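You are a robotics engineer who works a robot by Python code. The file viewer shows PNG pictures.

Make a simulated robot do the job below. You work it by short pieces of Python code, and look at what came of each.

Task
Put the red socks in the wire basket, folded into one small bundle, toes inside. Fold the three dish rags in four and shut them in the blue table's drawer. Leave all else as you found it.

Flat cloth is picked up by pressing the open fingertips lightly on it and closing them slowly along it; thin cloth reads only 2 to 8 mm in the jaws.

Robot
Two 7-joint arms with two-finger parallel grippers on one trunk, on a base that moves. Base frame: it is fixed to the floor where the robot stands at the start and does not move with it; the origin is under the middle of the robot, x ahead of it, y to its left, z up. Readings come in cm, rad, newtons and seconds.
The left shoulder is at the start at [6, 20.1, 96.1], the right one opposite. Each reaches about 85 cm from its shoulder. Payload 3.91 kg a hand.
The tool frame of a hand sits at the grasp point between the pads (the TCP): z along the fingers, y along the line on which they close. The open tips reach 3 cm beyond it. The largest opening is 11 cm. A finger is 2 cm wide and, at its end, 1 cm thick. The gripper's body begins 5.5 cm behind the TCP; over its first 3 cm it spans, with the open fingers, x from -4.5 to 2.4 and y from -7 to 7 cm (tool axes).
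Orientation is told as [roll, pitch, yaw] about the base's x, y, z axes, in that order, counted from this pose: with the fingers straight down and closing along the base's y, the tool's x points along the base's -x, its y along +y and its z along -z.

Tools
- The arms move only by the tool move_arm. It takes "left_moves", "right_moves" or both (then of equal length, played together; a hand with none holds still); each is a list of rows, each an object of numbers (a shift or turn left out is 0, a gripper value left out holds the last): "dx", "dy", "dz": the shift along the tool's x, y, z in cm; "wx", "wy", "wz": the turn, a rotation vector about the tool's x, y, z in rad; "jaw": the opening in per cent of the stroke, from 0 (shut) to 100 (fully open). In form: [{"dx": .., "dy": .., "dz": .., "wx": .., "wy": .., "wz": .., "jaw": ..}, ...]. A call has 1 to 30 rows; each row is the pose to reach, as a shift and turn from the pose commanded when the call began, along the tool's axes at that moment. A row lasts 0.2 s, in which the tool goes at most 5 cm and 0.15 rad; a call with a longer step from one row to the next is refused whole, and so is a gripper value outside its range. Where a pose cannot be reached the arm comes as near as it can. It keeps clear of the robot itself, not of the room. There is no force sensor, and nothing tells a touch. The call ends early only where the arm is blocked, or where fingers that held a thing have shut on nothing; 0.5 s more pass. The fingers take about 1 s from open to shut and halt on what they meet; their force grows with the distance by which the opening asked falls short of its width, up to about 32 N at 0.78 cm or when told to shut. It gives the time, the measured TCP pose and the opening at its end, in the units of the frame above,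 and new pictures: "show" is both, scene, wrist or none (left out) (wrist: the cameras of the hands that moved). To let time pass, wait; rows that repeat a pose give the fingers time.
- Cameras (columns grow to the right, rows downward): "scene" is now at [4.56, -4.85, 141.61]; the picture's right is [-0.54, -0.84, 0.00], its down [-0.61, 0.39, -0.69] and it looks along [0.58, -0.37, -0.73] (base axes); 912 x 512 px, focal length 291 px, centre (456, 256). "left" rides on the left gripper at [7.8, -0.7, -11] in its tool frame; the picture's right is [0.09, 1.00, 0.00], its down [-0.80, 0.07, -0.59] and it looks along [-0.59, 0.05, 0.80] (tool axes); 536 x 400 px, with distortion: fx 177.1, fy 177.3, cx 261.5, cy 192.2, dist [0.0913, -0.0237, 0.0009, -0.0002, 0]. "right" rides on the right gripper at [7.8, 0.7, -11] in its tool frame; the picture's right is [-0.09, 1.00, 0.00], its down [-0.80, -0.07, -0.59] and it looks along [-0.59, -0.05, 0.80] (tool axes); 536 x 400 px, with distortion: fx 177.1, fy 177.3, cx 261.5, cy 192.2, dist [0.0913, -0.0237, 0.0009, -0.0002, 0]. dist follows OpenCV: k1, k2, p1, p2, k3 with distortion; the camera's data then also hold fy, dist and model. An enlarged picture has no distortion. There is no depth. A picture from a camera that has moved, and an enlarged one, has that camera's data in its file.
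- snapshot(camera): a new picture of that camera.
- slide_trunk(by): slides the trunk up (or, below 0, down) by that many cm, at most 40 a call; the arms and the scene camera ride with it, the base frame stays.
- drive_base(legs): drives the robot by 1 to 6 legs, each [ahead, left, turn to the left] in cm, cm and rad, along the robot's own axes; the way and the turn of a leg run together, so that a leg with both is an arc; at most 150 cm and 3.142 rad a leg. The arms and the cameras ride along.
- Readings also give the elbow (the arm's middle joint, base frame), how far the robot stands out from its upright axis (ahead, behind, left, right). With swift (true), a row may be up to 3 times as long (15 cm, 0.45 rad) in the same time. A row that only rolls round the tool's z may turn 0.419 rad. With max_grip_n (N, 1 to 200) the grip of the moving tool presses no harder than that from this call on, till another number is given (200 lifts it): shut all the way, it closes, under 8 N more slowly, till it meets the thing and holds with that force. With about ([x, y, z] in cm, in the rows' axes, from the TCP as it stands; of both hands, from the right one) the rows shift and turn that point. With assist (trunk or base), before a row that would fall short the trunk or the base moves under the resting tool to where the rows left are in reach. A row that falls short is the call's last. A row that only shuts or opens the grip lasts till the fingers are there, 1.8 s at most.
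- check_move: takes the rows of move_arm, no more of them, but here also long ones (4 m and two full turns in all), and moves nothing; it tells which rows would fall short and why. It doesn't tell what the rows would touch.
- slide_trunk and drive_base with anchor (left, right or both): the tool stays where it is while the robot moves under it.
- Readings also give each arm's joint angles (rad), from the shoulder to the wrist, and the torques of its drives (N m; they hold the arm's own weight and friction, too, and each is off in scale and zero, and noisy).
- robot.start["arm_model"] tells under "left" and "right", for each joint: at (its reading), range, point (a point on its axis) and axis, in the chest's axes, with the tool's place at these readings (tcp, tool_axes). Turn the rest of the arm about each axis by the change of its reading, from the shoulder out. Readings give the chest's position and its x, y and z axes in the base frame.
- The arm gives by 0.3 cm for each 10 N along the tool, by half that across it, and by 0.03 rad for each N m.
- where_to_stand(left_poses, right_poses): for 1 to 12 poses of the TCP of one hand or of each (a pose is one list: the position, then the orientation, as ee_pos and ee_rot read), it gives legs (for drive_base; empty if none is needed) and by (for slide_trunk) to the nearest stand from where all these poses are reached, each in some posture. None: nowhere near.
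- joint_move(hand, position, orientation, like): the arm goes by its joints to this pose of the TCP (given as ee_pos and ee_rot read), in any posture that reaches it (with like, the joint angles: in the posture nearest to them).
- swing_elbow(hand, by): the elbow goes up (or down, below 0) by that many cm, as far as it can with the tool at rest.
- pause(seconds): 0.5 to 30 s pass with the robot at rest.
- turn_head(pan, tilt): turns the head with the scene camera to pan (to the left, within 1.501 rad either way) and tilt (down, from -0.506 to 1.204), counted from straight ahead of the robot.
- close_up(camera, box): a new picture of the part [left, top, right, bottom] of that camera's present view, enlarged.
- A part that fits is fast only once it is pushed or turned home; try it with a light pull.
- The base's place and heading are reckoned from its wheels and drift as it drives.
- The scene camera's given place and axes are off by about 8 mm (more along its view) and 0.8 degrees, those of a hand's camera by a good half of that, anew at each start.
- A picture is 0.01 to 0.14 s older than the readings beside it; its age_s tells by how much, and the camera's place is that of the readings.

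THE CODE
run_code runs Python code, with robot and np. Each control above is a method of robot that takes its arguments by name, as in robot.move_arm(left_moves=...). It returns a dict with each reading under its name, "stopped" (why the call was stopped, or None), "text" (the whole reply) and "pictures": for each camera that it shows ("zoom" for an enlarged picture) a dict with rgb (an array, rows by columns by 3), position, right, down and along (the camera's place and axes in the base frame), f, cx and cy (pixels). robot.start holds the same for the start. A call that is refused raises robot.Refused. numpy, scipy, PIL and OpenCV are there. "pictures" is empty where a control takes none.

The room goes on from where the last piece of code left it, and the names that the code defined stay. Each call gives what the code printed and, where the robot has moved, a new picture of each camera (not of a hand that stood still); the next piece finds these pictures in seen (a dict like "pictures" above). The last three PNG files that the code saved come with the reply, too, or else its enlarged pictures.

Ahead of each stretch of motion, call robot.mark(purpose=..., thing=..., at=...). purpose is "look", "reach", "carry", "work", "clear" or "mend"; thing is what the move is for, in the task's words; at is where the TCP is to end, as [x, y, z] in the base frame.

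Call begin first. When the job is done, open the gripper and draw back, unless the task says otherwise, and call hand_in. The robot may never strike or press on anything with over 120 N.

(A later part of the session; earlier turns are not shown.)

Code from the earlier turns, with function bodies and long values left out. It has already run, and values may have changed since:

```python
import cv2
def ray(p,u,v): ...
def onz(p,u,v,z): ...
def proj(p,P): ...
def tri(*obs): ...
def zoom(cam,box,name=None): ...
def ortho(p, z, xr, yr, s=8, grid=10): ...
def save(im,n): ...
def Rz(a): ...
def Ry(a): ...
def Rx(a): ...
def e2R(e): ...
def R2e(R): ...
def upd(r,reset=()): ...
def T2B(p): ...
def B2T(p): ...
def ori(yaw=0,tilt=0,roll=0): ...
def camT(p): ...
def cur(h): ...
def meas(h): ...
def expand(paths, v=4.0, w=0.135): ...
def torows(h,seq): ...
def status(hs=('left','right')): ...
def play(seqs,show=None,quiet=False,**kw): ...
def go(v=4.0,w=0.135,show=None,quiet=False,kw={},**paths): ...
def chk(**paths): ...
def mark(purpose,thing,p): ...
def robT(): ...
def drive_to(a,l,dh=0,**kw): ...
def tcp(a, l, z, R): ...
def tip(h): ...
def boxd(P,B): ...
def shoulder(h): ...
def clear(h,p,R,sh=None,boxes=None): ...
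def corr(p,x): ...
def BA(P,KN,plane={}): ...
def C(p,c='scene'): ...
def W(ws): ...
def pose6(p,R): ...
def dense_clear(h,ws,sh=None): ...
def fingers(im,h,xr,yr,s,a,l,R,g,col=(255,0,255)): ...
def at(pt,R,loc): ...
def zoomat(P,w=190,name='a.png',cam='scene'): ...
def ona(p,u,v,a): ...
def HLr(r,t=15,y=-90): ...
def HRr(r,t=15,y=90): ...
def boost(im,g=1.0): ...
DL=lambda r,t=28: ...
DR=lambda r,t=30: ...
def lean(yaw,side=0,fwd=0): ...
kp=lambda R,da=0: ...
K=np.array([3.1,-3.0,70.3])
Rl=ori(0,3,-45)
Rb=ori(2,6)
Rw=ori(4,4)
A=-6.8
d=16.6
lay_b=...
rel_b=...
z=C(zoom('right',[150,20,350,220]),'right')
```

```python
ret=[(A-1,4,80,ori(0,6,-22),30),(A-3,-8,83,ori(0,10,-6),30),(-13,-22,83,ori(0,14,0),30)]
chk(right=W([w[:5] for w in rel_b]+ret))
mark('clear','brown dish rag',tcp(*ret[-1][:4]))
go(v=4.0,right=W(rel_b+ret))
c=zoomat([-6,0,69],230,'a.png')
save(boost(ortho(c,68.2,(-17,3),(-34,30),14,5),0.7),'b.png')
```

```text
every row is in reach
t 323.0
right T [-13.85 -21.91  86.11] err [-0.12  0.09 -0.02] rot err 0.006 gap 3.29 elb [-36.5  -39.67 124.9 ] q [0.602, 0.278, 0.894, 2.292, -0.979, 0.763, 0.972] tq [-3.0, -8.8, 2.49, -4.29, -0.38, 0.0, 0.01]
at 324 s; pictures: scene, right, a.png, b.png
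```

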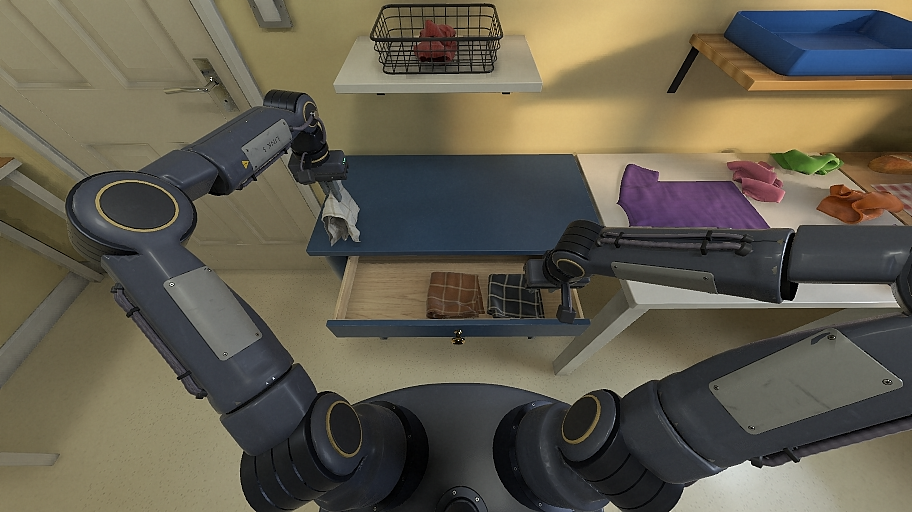

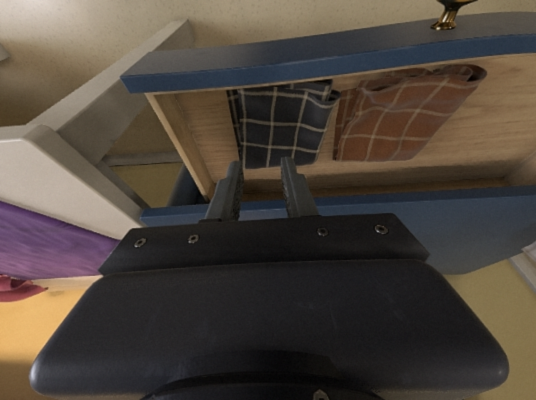

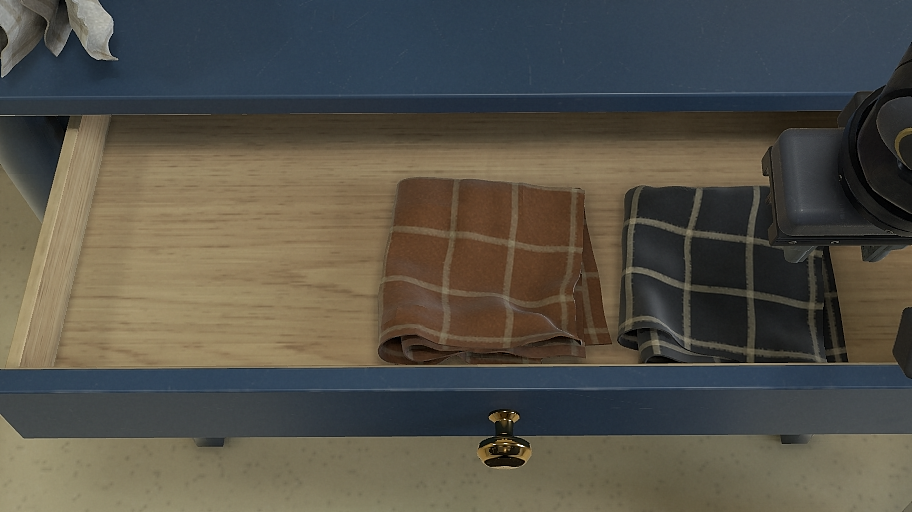

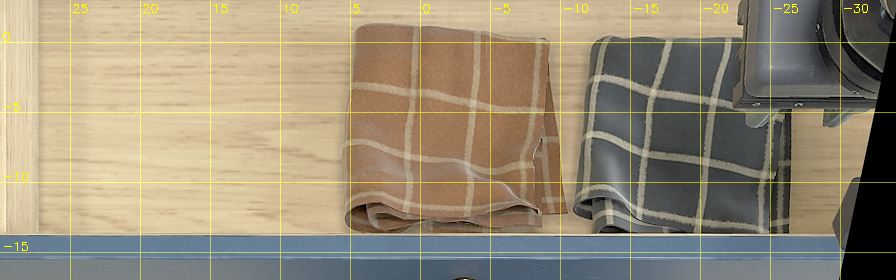

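```python
c=zoomat([7,27,85],120,'a.png')
def onl(p,u,v,l):
    o,d_=ray(p,u,v); return o+d_*(l-o[1])/d_[1]
for uv in ((376,466),(480,427),(597,432),(586,183)): print(uv,onz(c,*uv,80.3),onz(c,*uv,81.3))
Aw=-6.4; Rr=ori(0,3,40)
lay_w=[(1,28,89.6,ori(2,4,3),0),(Aw,28.5,86,ori(0,3,10),0),(Aw,27.5,82,ori(0,3,18),0),(Aw,24.8,79,ori(0,3,25),0),(Aw,21.5,75.8,ori(0,3,31),0),(Aw,17.8,72.4,ori(0,3,36),0),(Aw,14.2,69.1,Rr,0)]
rel_w=[(Aw,14.2,69.4,Rr,26,3),(Aw,14.2,69.4,Rr,26,1),(Aw,11,69.8,Rr,26,2),(Aw,8,71.3,Rr,26,2),(Aw,6.5,75,ori(0,3,34),26)]
print(dense_clear('left',lay_w+rel_w))
chk(left=W(lay_w+[w[:5] for w in rel_w]))
```

```text
(376, 466) [ 1.83 30.22 80.3 ] [ 1.06 29.67 81.3 ]
(480, 427) [ 3.53 26.96 80.3 ] [ 2.73 26.46 81.3 ]
(597, 432) [ 3.27 22.77 80.3 ] [ 2.47 22.34 81.3 ]
(586, 183) [15.51 25.5  80.3 ] [14.51 25.03 81.3 ]
(np.float64(53.6), 8.0)
every row is in reach
at 324 s; pictures: scene, a.png
```

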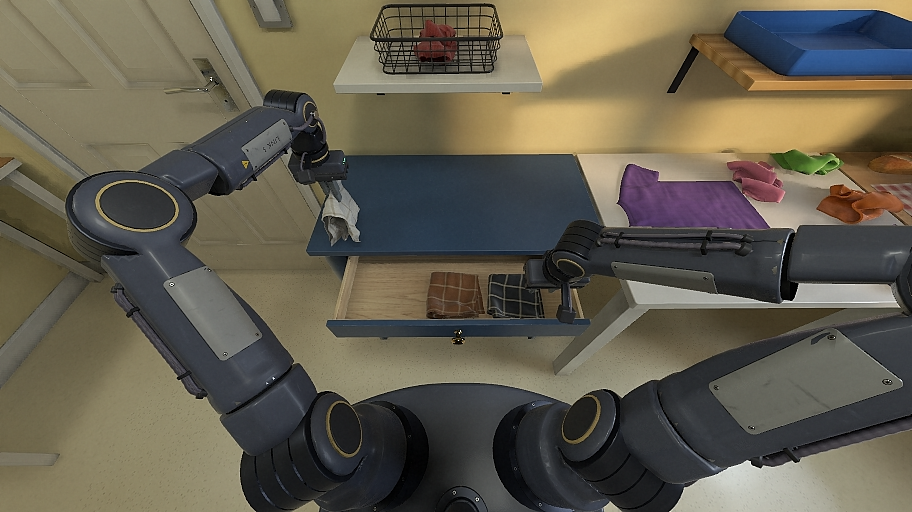

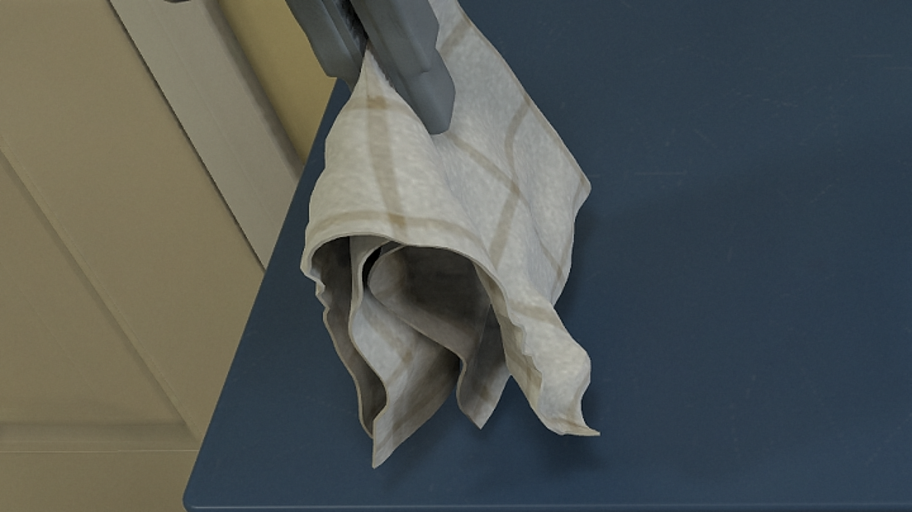

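```python
Aw=-6.6
lay_w=[(1,31,89.6,ori(2,4,2),0),(Aw,34.5,86,ori(0,3,6),0),(Aw,34.5,81.8,ori(0,3,12),0),(Aw,30.5,79.5,ori(0,3,19),0),(Aw,25.8,77.3,ori(0,3,26),0),(Aw,21.5,74.8,ori(0,3,32),0),(Aw,17.8,72.0,ori(0,3,37),0),(Aw,14.2,69.1,Rr,0)]
rel_w=[(Aw,14.2,69.4,Rr,26,3),(Aw,14.2,69.4,Rr,26,1),(Aw,11,69.8,Rr,26,2),(Aw,8,71.3,Rr,26,2),(Aw,6.5,75,ori(0,3,34),26)]
chk(left=W(lay_w+[w[:5] for w in rel_w]))
mark('carry','white dish rag',tcp(*lay_w[-1][:4]))
go(v=2.6,left=W(lay_w))
c=zoomat([-6,17,69],140,'a.png')
z=C(zoom('left',[170,20,390,230]),'left'); save(boost(z['rgb'],0.8),'b.png')
```

```text
every row is in reach
t 329.0
left T [-6.74 12.33 71.48] err [-0.02  0.06  0.04] rot err 0.005 gap 0.35 elb [-13.33  19.45 110.3 ] q [-0.072, 1.134, 0.358, 1.775, 1.773, -1.415, -1.71] tq [-4.95, -15.28, 3.02, -1.68, -0.13, -0.9, -0.06]
at 329 s; pictures: scene, left, a.png, b.png
```

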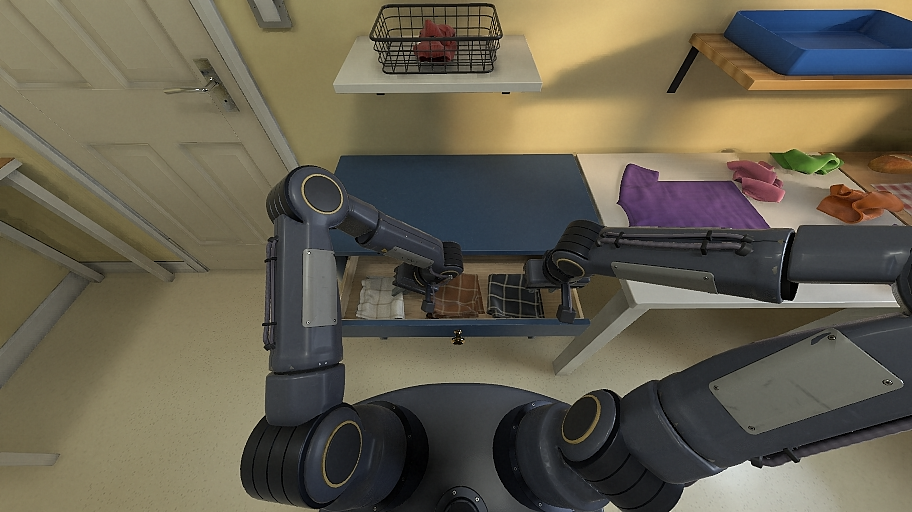

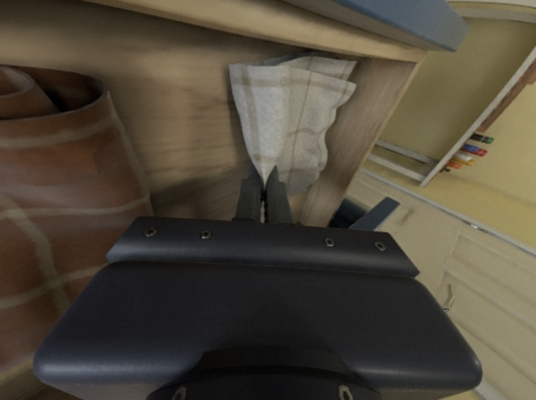

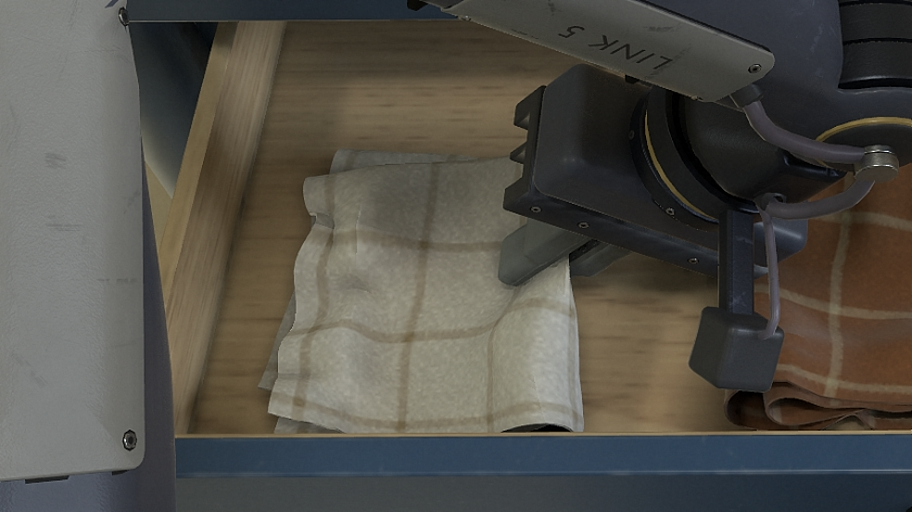

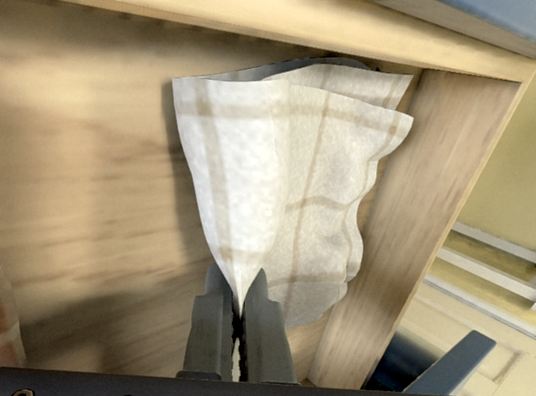

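```python
z=C(zoom('left',[270,35,370,110]),'left'); save(cv2.resize(boost(z['rgb'],0.7),None,fx=1.6,fy=1.6),'b.png')
c=zoomat([-8,20,68],80,'a.png')
```

```text
at 329 s; pictures: b.png, a.png
```

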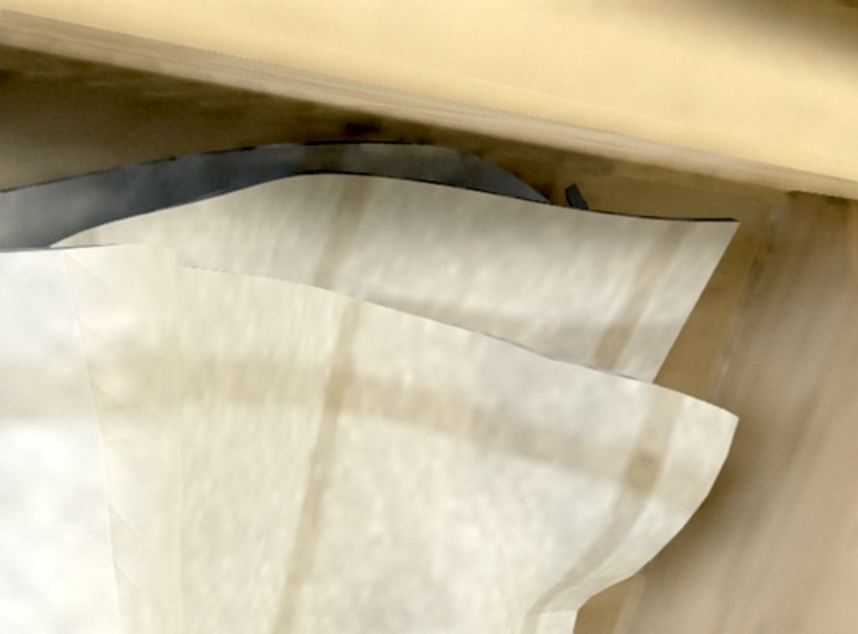

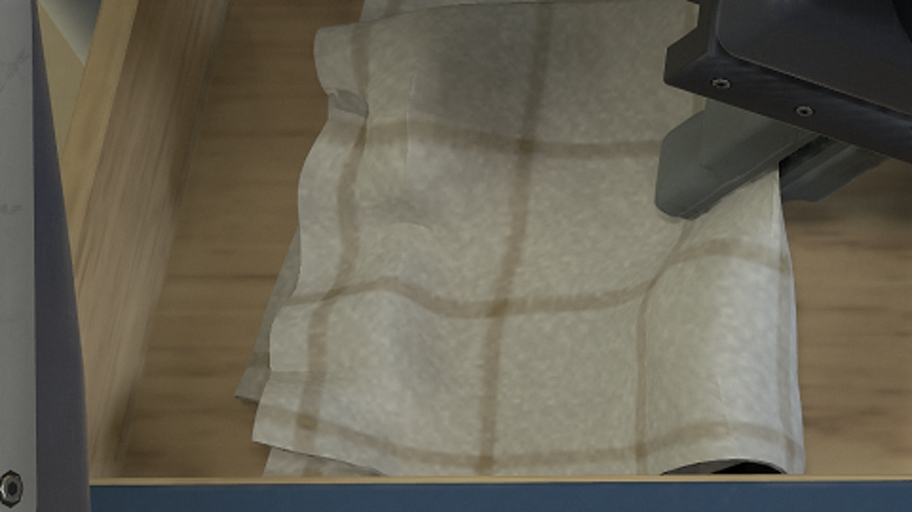

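```python
ret=[(Aw-1,11,81,ori(0,6,18),30),(Aw-3,20,85,ori(0,10,5),45),(-11,29,87,ori(0,14,0),60)]
chk(left=W([w[:5] for w in rel_w]+ret))
mark('clear','white dish rag',tcp(*ret[-1][:4]))
go(v=4.0,left=W(rel_w+ret))
c=zoomat([-6,0,69],230,'a.png')
save(boost(ortho(c,68.2,(-17,3),(-34,30),14,5),0.7),'b.png')
z=zoom('left',[20,40,330,240]); save(boost(z['rgb'],0.8),'c.png')
```

```text
every row is in reach
t 334.7
left T [-11.76  29.16  90.16] err [-0.03  0.16  0.03] rot err 0.002 gap 6.64 elb [-43.5   32.48 126.  ] q [1.48, 0.136, 1.312, 2.079, 2.539, -0.796, -2.995] tq [-1.5, -7.12, 3.06, -4.57, 0.08, 0.14, -0.03]
at 335 s; pictures: scene, left, a.png, b.png, c.png
```

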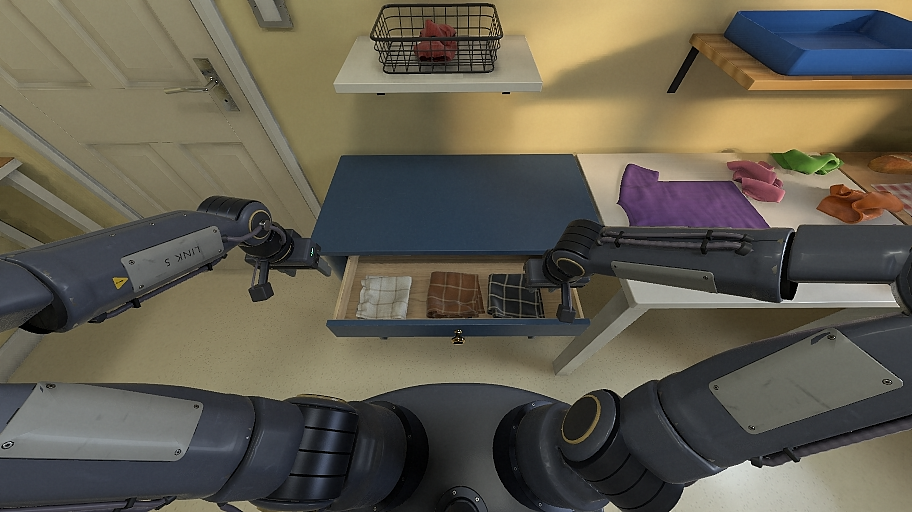

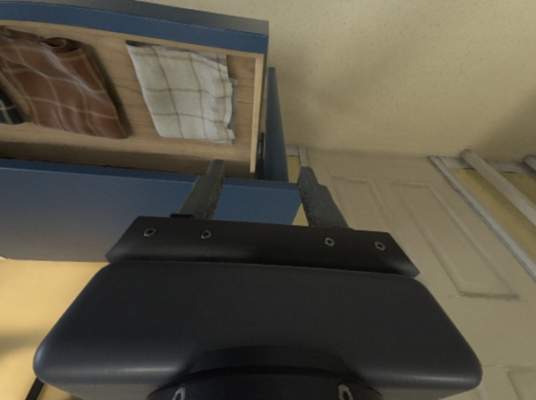

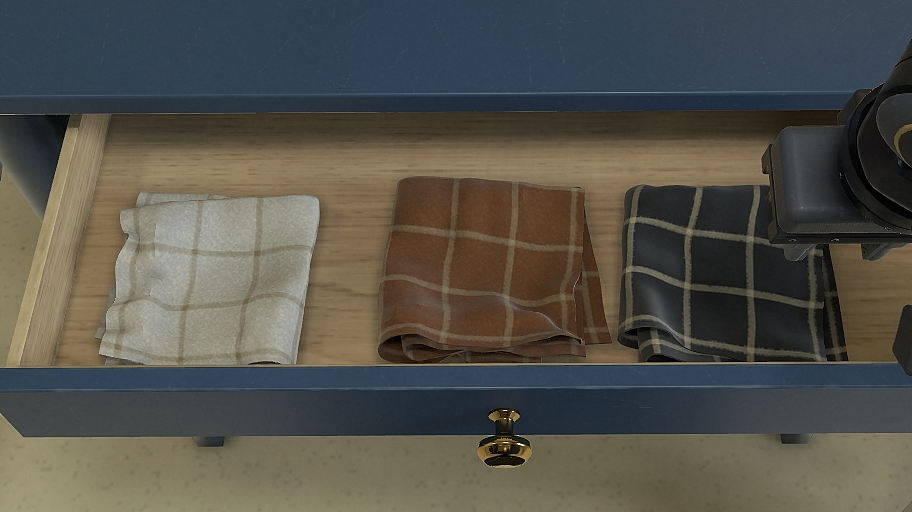

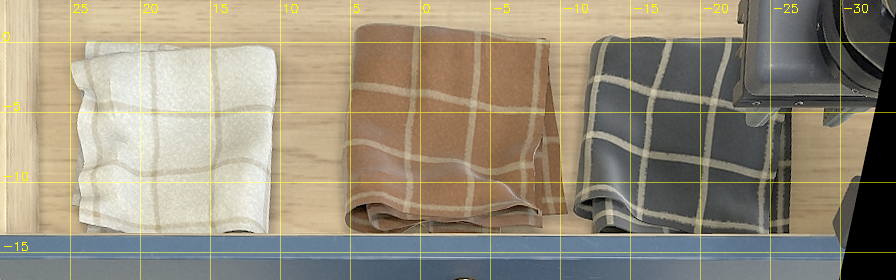

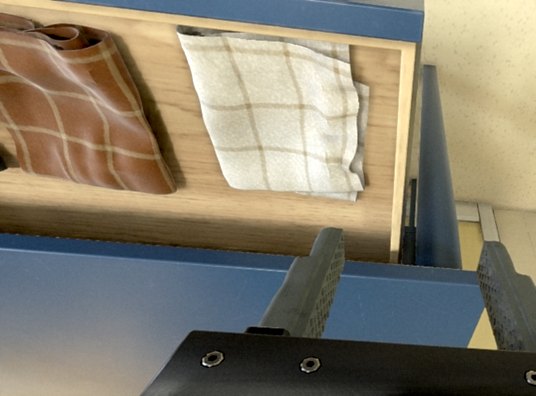

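```python
zr=C(zoom('right',[280,0,520,179],'b.png'),'right')
ck=zoomat([-14,-5,70],110,'a.png')
print(K, kp(ori(0,28),-23.7))
R28=ori(0,28); R62=ori(0,62)
app=W([(-19,-11,80,ori(0,18),50),(-21.3,-3.3,75,ori(0,24),60)])+[(kp(R28,-23.7)-2.5*R28[:,2],R28,60),(kp(R28,-23.7),R28,60)]
push=[(kp(ori(0,t),da),ori(0,t),0) for t,da in ((36,-20),(46,-16),(56,-12),(62,-8),(62,-2),(62,0.25))]
chk(right=app+push)
```

```text
[ 3.1 -3.  70.3] [-21.26  -3.    71.54]
right hand would fall short: row 4, 5, 6, 7, 8, 9, 10, 11 (row 4: the arm would meet the robot's body; short by 0.7 cm and 0.017 rad; another posture of the arm reaches the last pose; with assist the robot looks for a place from which the rows are in reach)
at 335 s; pictures: scene, b.png, a.png
```

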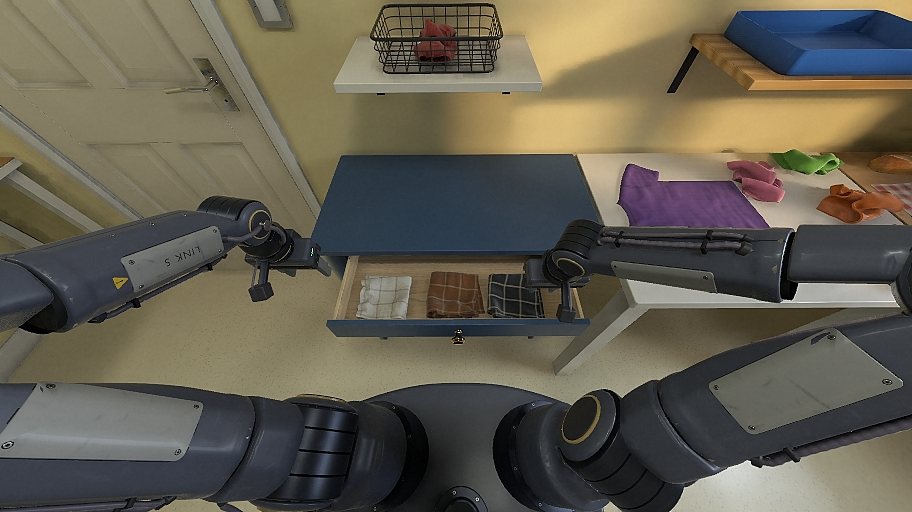

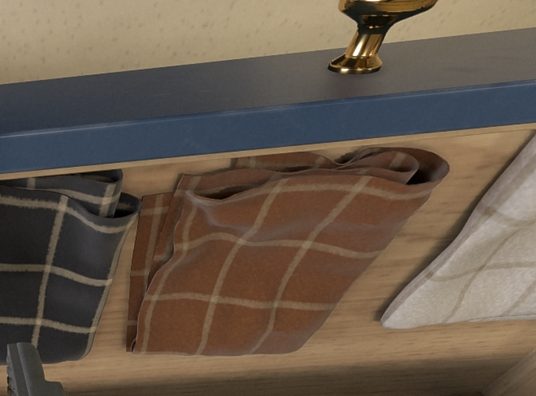

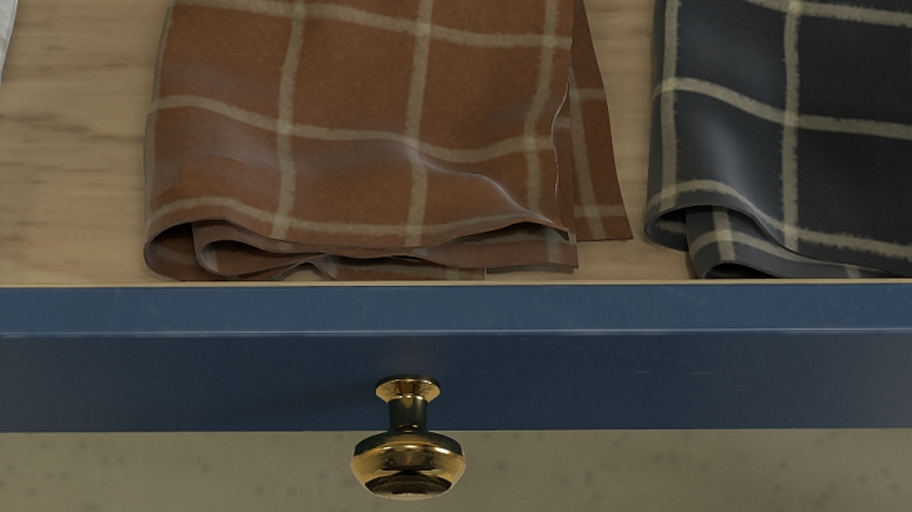

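```python
print('brown loop',tri((ck,200,220),(zr,375,176)))
print('brown corner',tri((ck,567,231),(zr,183,195)))
print('dark loop',tri((ck,700,206),(zr,105,218)))
print('knob base',tri((ck,408,388),(zr,355,66)))
print('knob head on z',onz(ck,408,462,70.3))
def kplan(t0,sched):
    R0k=ori(0,t0)
    app=W([(-18,-11,79.5,ori(0,(14+t0)/2),50),(-20.8,-3.4,75.2,R0k,60)])+[(kp(R0k,-23.7)-2.5*R0k[:,2],R0k,60),(kp(R0k,-23.7),R0k,60)]
    push=[(kp(ori(0,t),da),ori(0,t),0) for t,da in sched]
    return app,push
for t0,sched in ((16,((24,-19),(34,-14),(44,-9.5),(54,-5),(62,-1.5),(62,0.25))),(8,((18,-19),(30,-14),(42,-9.5),(54,-5),(62,-1.5),(62,0.25)))):
    app,push=kplan(t0,sched); chk(right=app+push)
```

```text
brown loop (array([-11.46,   3.62,  67.41]), [0.31, 0.31])
brown corner (array([-12.16,  -8.41,  68.47]), [0.07, 0.07])
dark loop (array([-11.18, -12.81,  68.3 ]), [0.03, 0.03])
knob base (array([-18.04,  -3.2 ,  70.27]), [0.0, 0.0])
knob head on z [-20.35  -3.19  70.3 ]
right hand would fall short: row 5, 6, 7, 8, 9, 10, 11 (row 5: the arm would meet the robot's body; short by 0.3 cm and 0.0 rad; another posture of the arm reaches the last pose; with assist the robot looks for a place from which the rows are in reach)
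every row is in reach
at 335 s; pictures: scene
```

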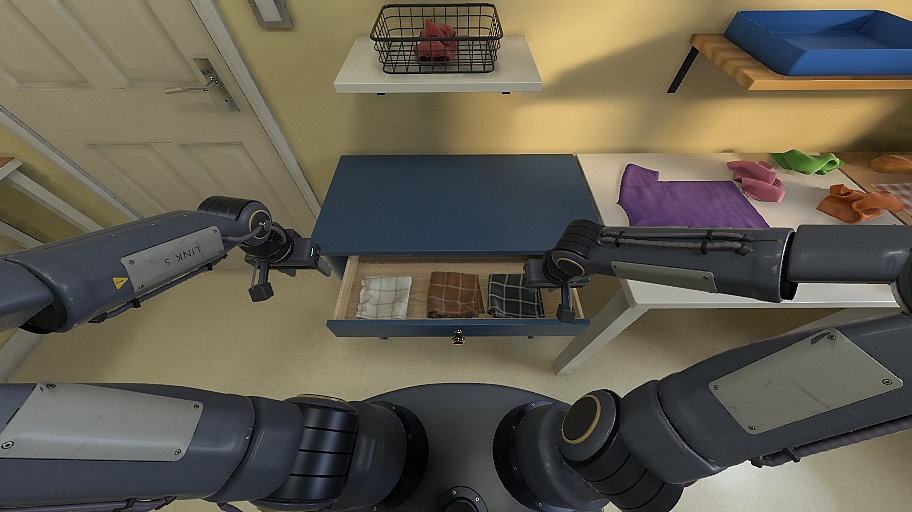

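```python
K=np.array([3.1,-3.1,70.3])
app,push=kplan(8,((18,-19),(30,-14),(42,-9.5),(54,-5),(62,-1.5),(62,0.25)))
mark('reach',"blue table's drawer",app[-1][0])
go(right=app+[(None,None,0,1)],kw=dict(max_grip_n=20))
c=zoomat([-19,-3,72],120,'a.png')
```

```text
t 338.8
right T [-20.9   -3.22  71.61] err [-0.1  -0.12 -0.08] rot err 0.005 gap 3.43 elb [-15.13 -23.9  113.6 ] q [-0.197, 1.061, 0.574, 2.218, -1.566, 0.871, 2.08] tq [-5.02, -12.72, 4.96, -1.2, -0.58, -0.56, -0.13]
at 339 s; pictures: scene, right, a.png
```

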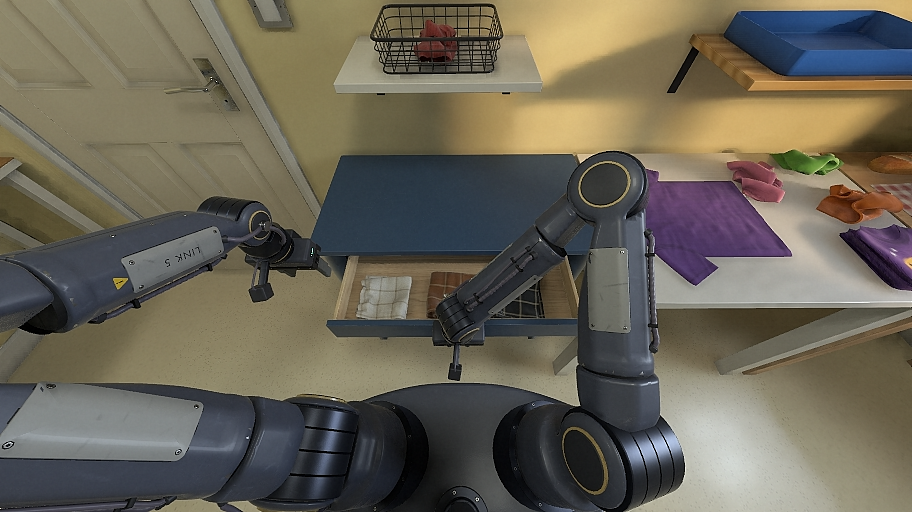

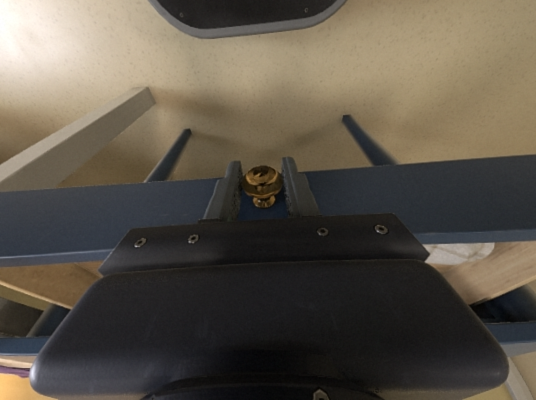

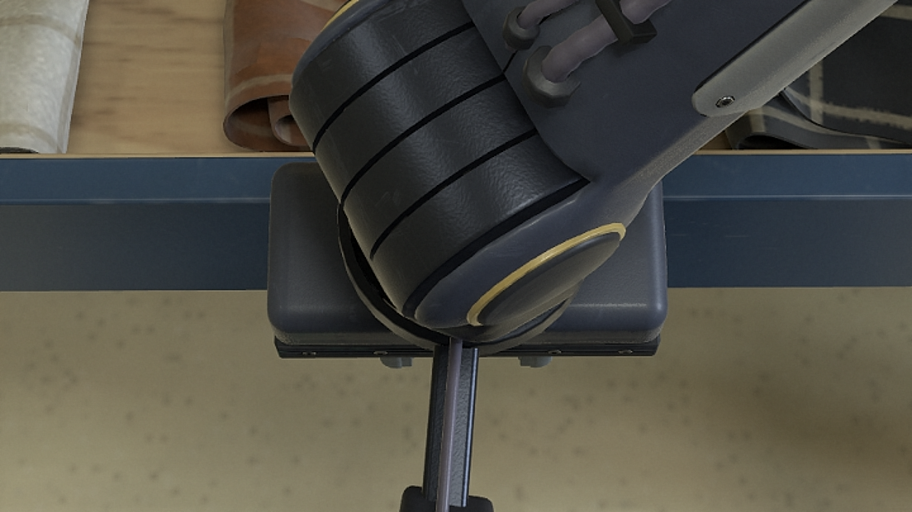

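```python
push=[(kp(ori(0,t),da),ori(0,t),0,n) for t,da,n in ((11,-22.5,1),(18,-19,2),(30,-14,2),(42,-9.5,2),(54,-5,2),(62,-1.5,2),(62,0.2,3))]
chk(right=[p[:3] for p in push])
mark('work',"blue table's drawer",push[-1][0])
go(right=push)
c=zoomat([3,-3,72],260,'a.png')
z=zoom('right',[120,80,420,260]); save(boost(z['rgb'],0.7),'b.png')
```

```text
every row is in reach
t 341.9
right T [ 1.84 -3.13 70.98] err [-0.22 -0.03  0.02] rot err 0.007 gap 3.43 elb [-12.65 -18.65 107.5 ] q [-0.267, 1.304, 0.211, 1.904, -2.574, 1.272, 2.588] tq [-5.93, -15.9, 4.3, -2.81, -1.61, 0.35, 0.07]
at 342 s; pictures: scene, right, a.png, b.png
```

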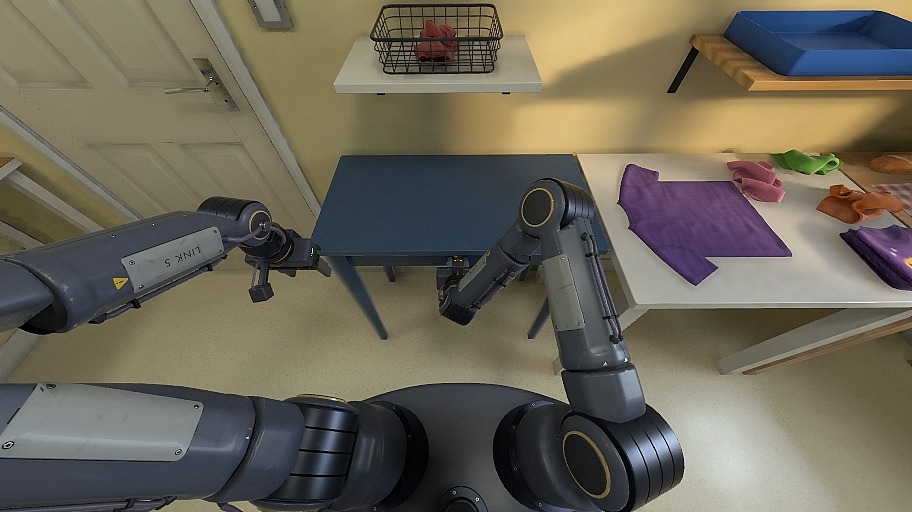

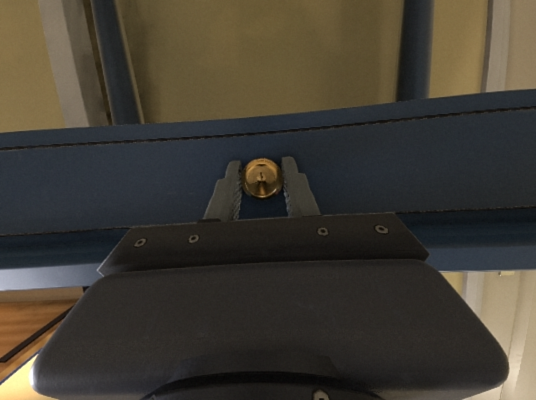

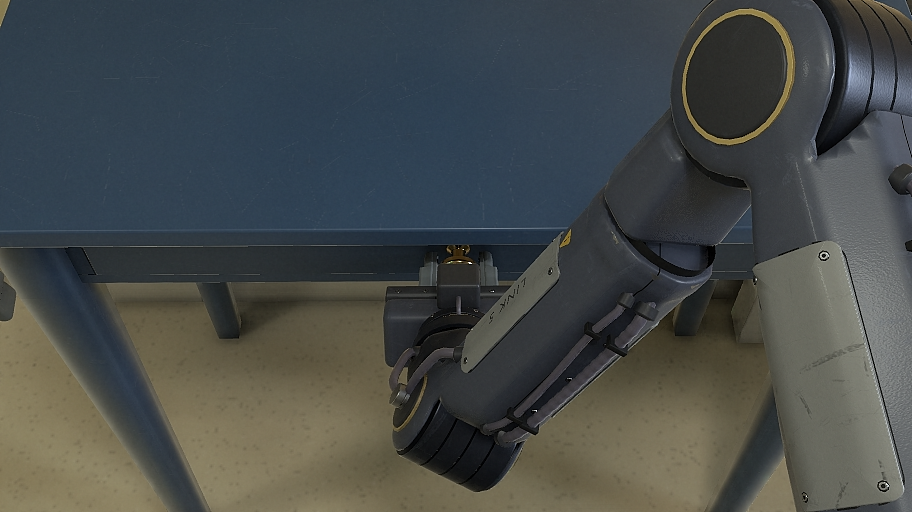

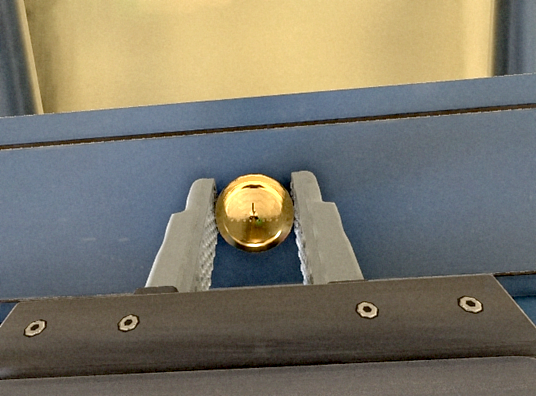

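```python
R62=ori(0,62); pk=kp(R62,0)
out=[(pk,R62,62,2),(pk+[-5,0,1.2],R62,75),(pk+[-9,-6,7],ori(0,46),90),(tcp(-11,-18,84,ori(0,26)),ori(0,26),100)]
chk(right=[p[:3] for p in out])
mark('clear',"blue table's drawer",out[-1][0])
go(right=out)
c=zoomat([4,-3,72],300,'a.png')
c1=zoomat([5,27,70],60,'b.png')
zoom('scene',[360,0,520,90],'c.png')
```

```text
every row is in reach
t 345.1
right T [-12.39 -17.9   87.04] err [-0.08  0.1  -0.05] rot err 0.004 gap 10.99 elb [-36.35 -34.96 127.  ] q [0.01, 0.23, 0.408, 2.356, -1.23, 0.592, 1.351] tq [-3.03, -7.25, 2.12, -4.33, -0.52, 0.06, 0.03]
at 345 s; pictures: scene, right, a.png, b.png, c.png
```

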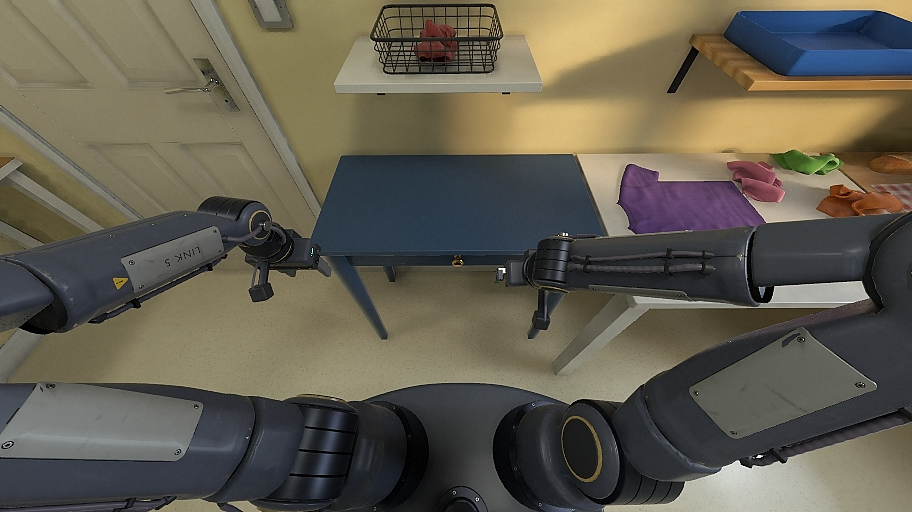

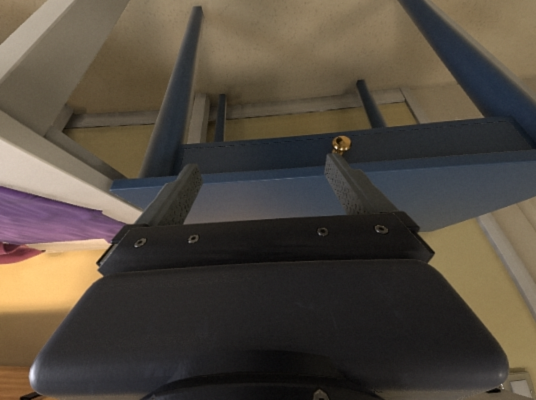

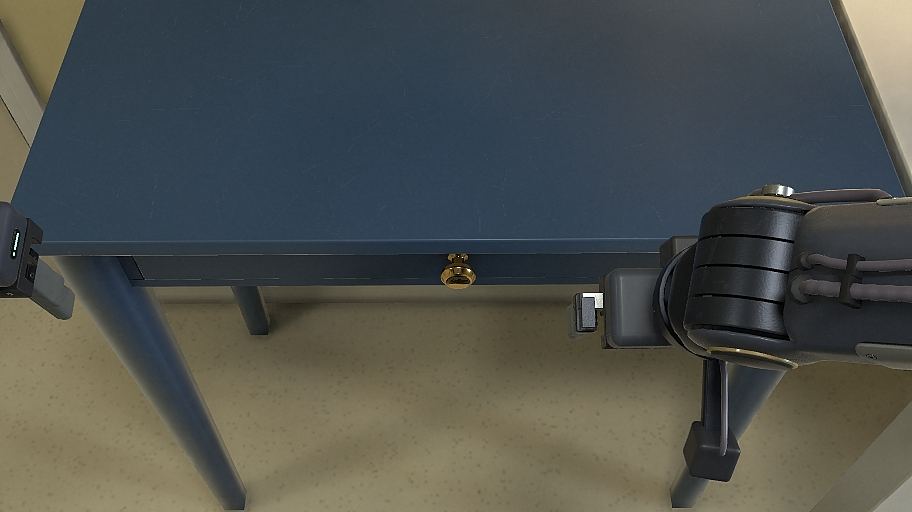

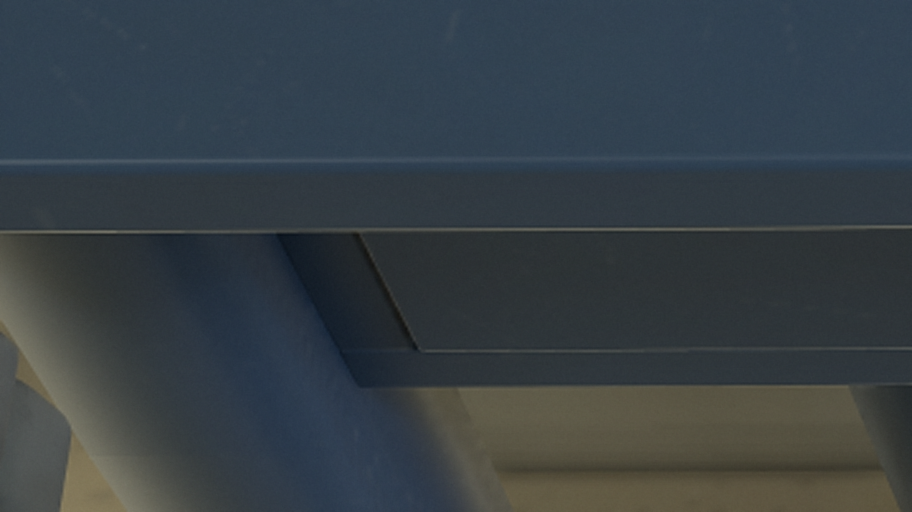

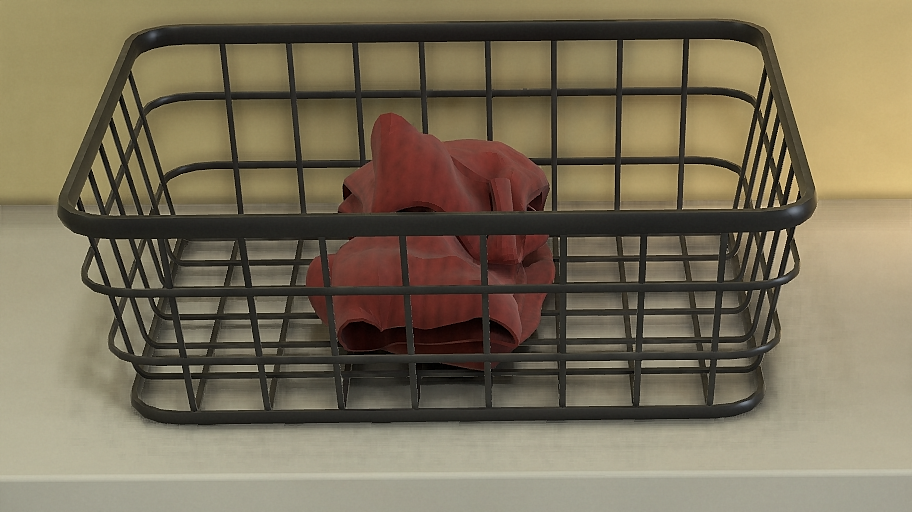

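Request:
hand_in()

```text
Handed in.
```

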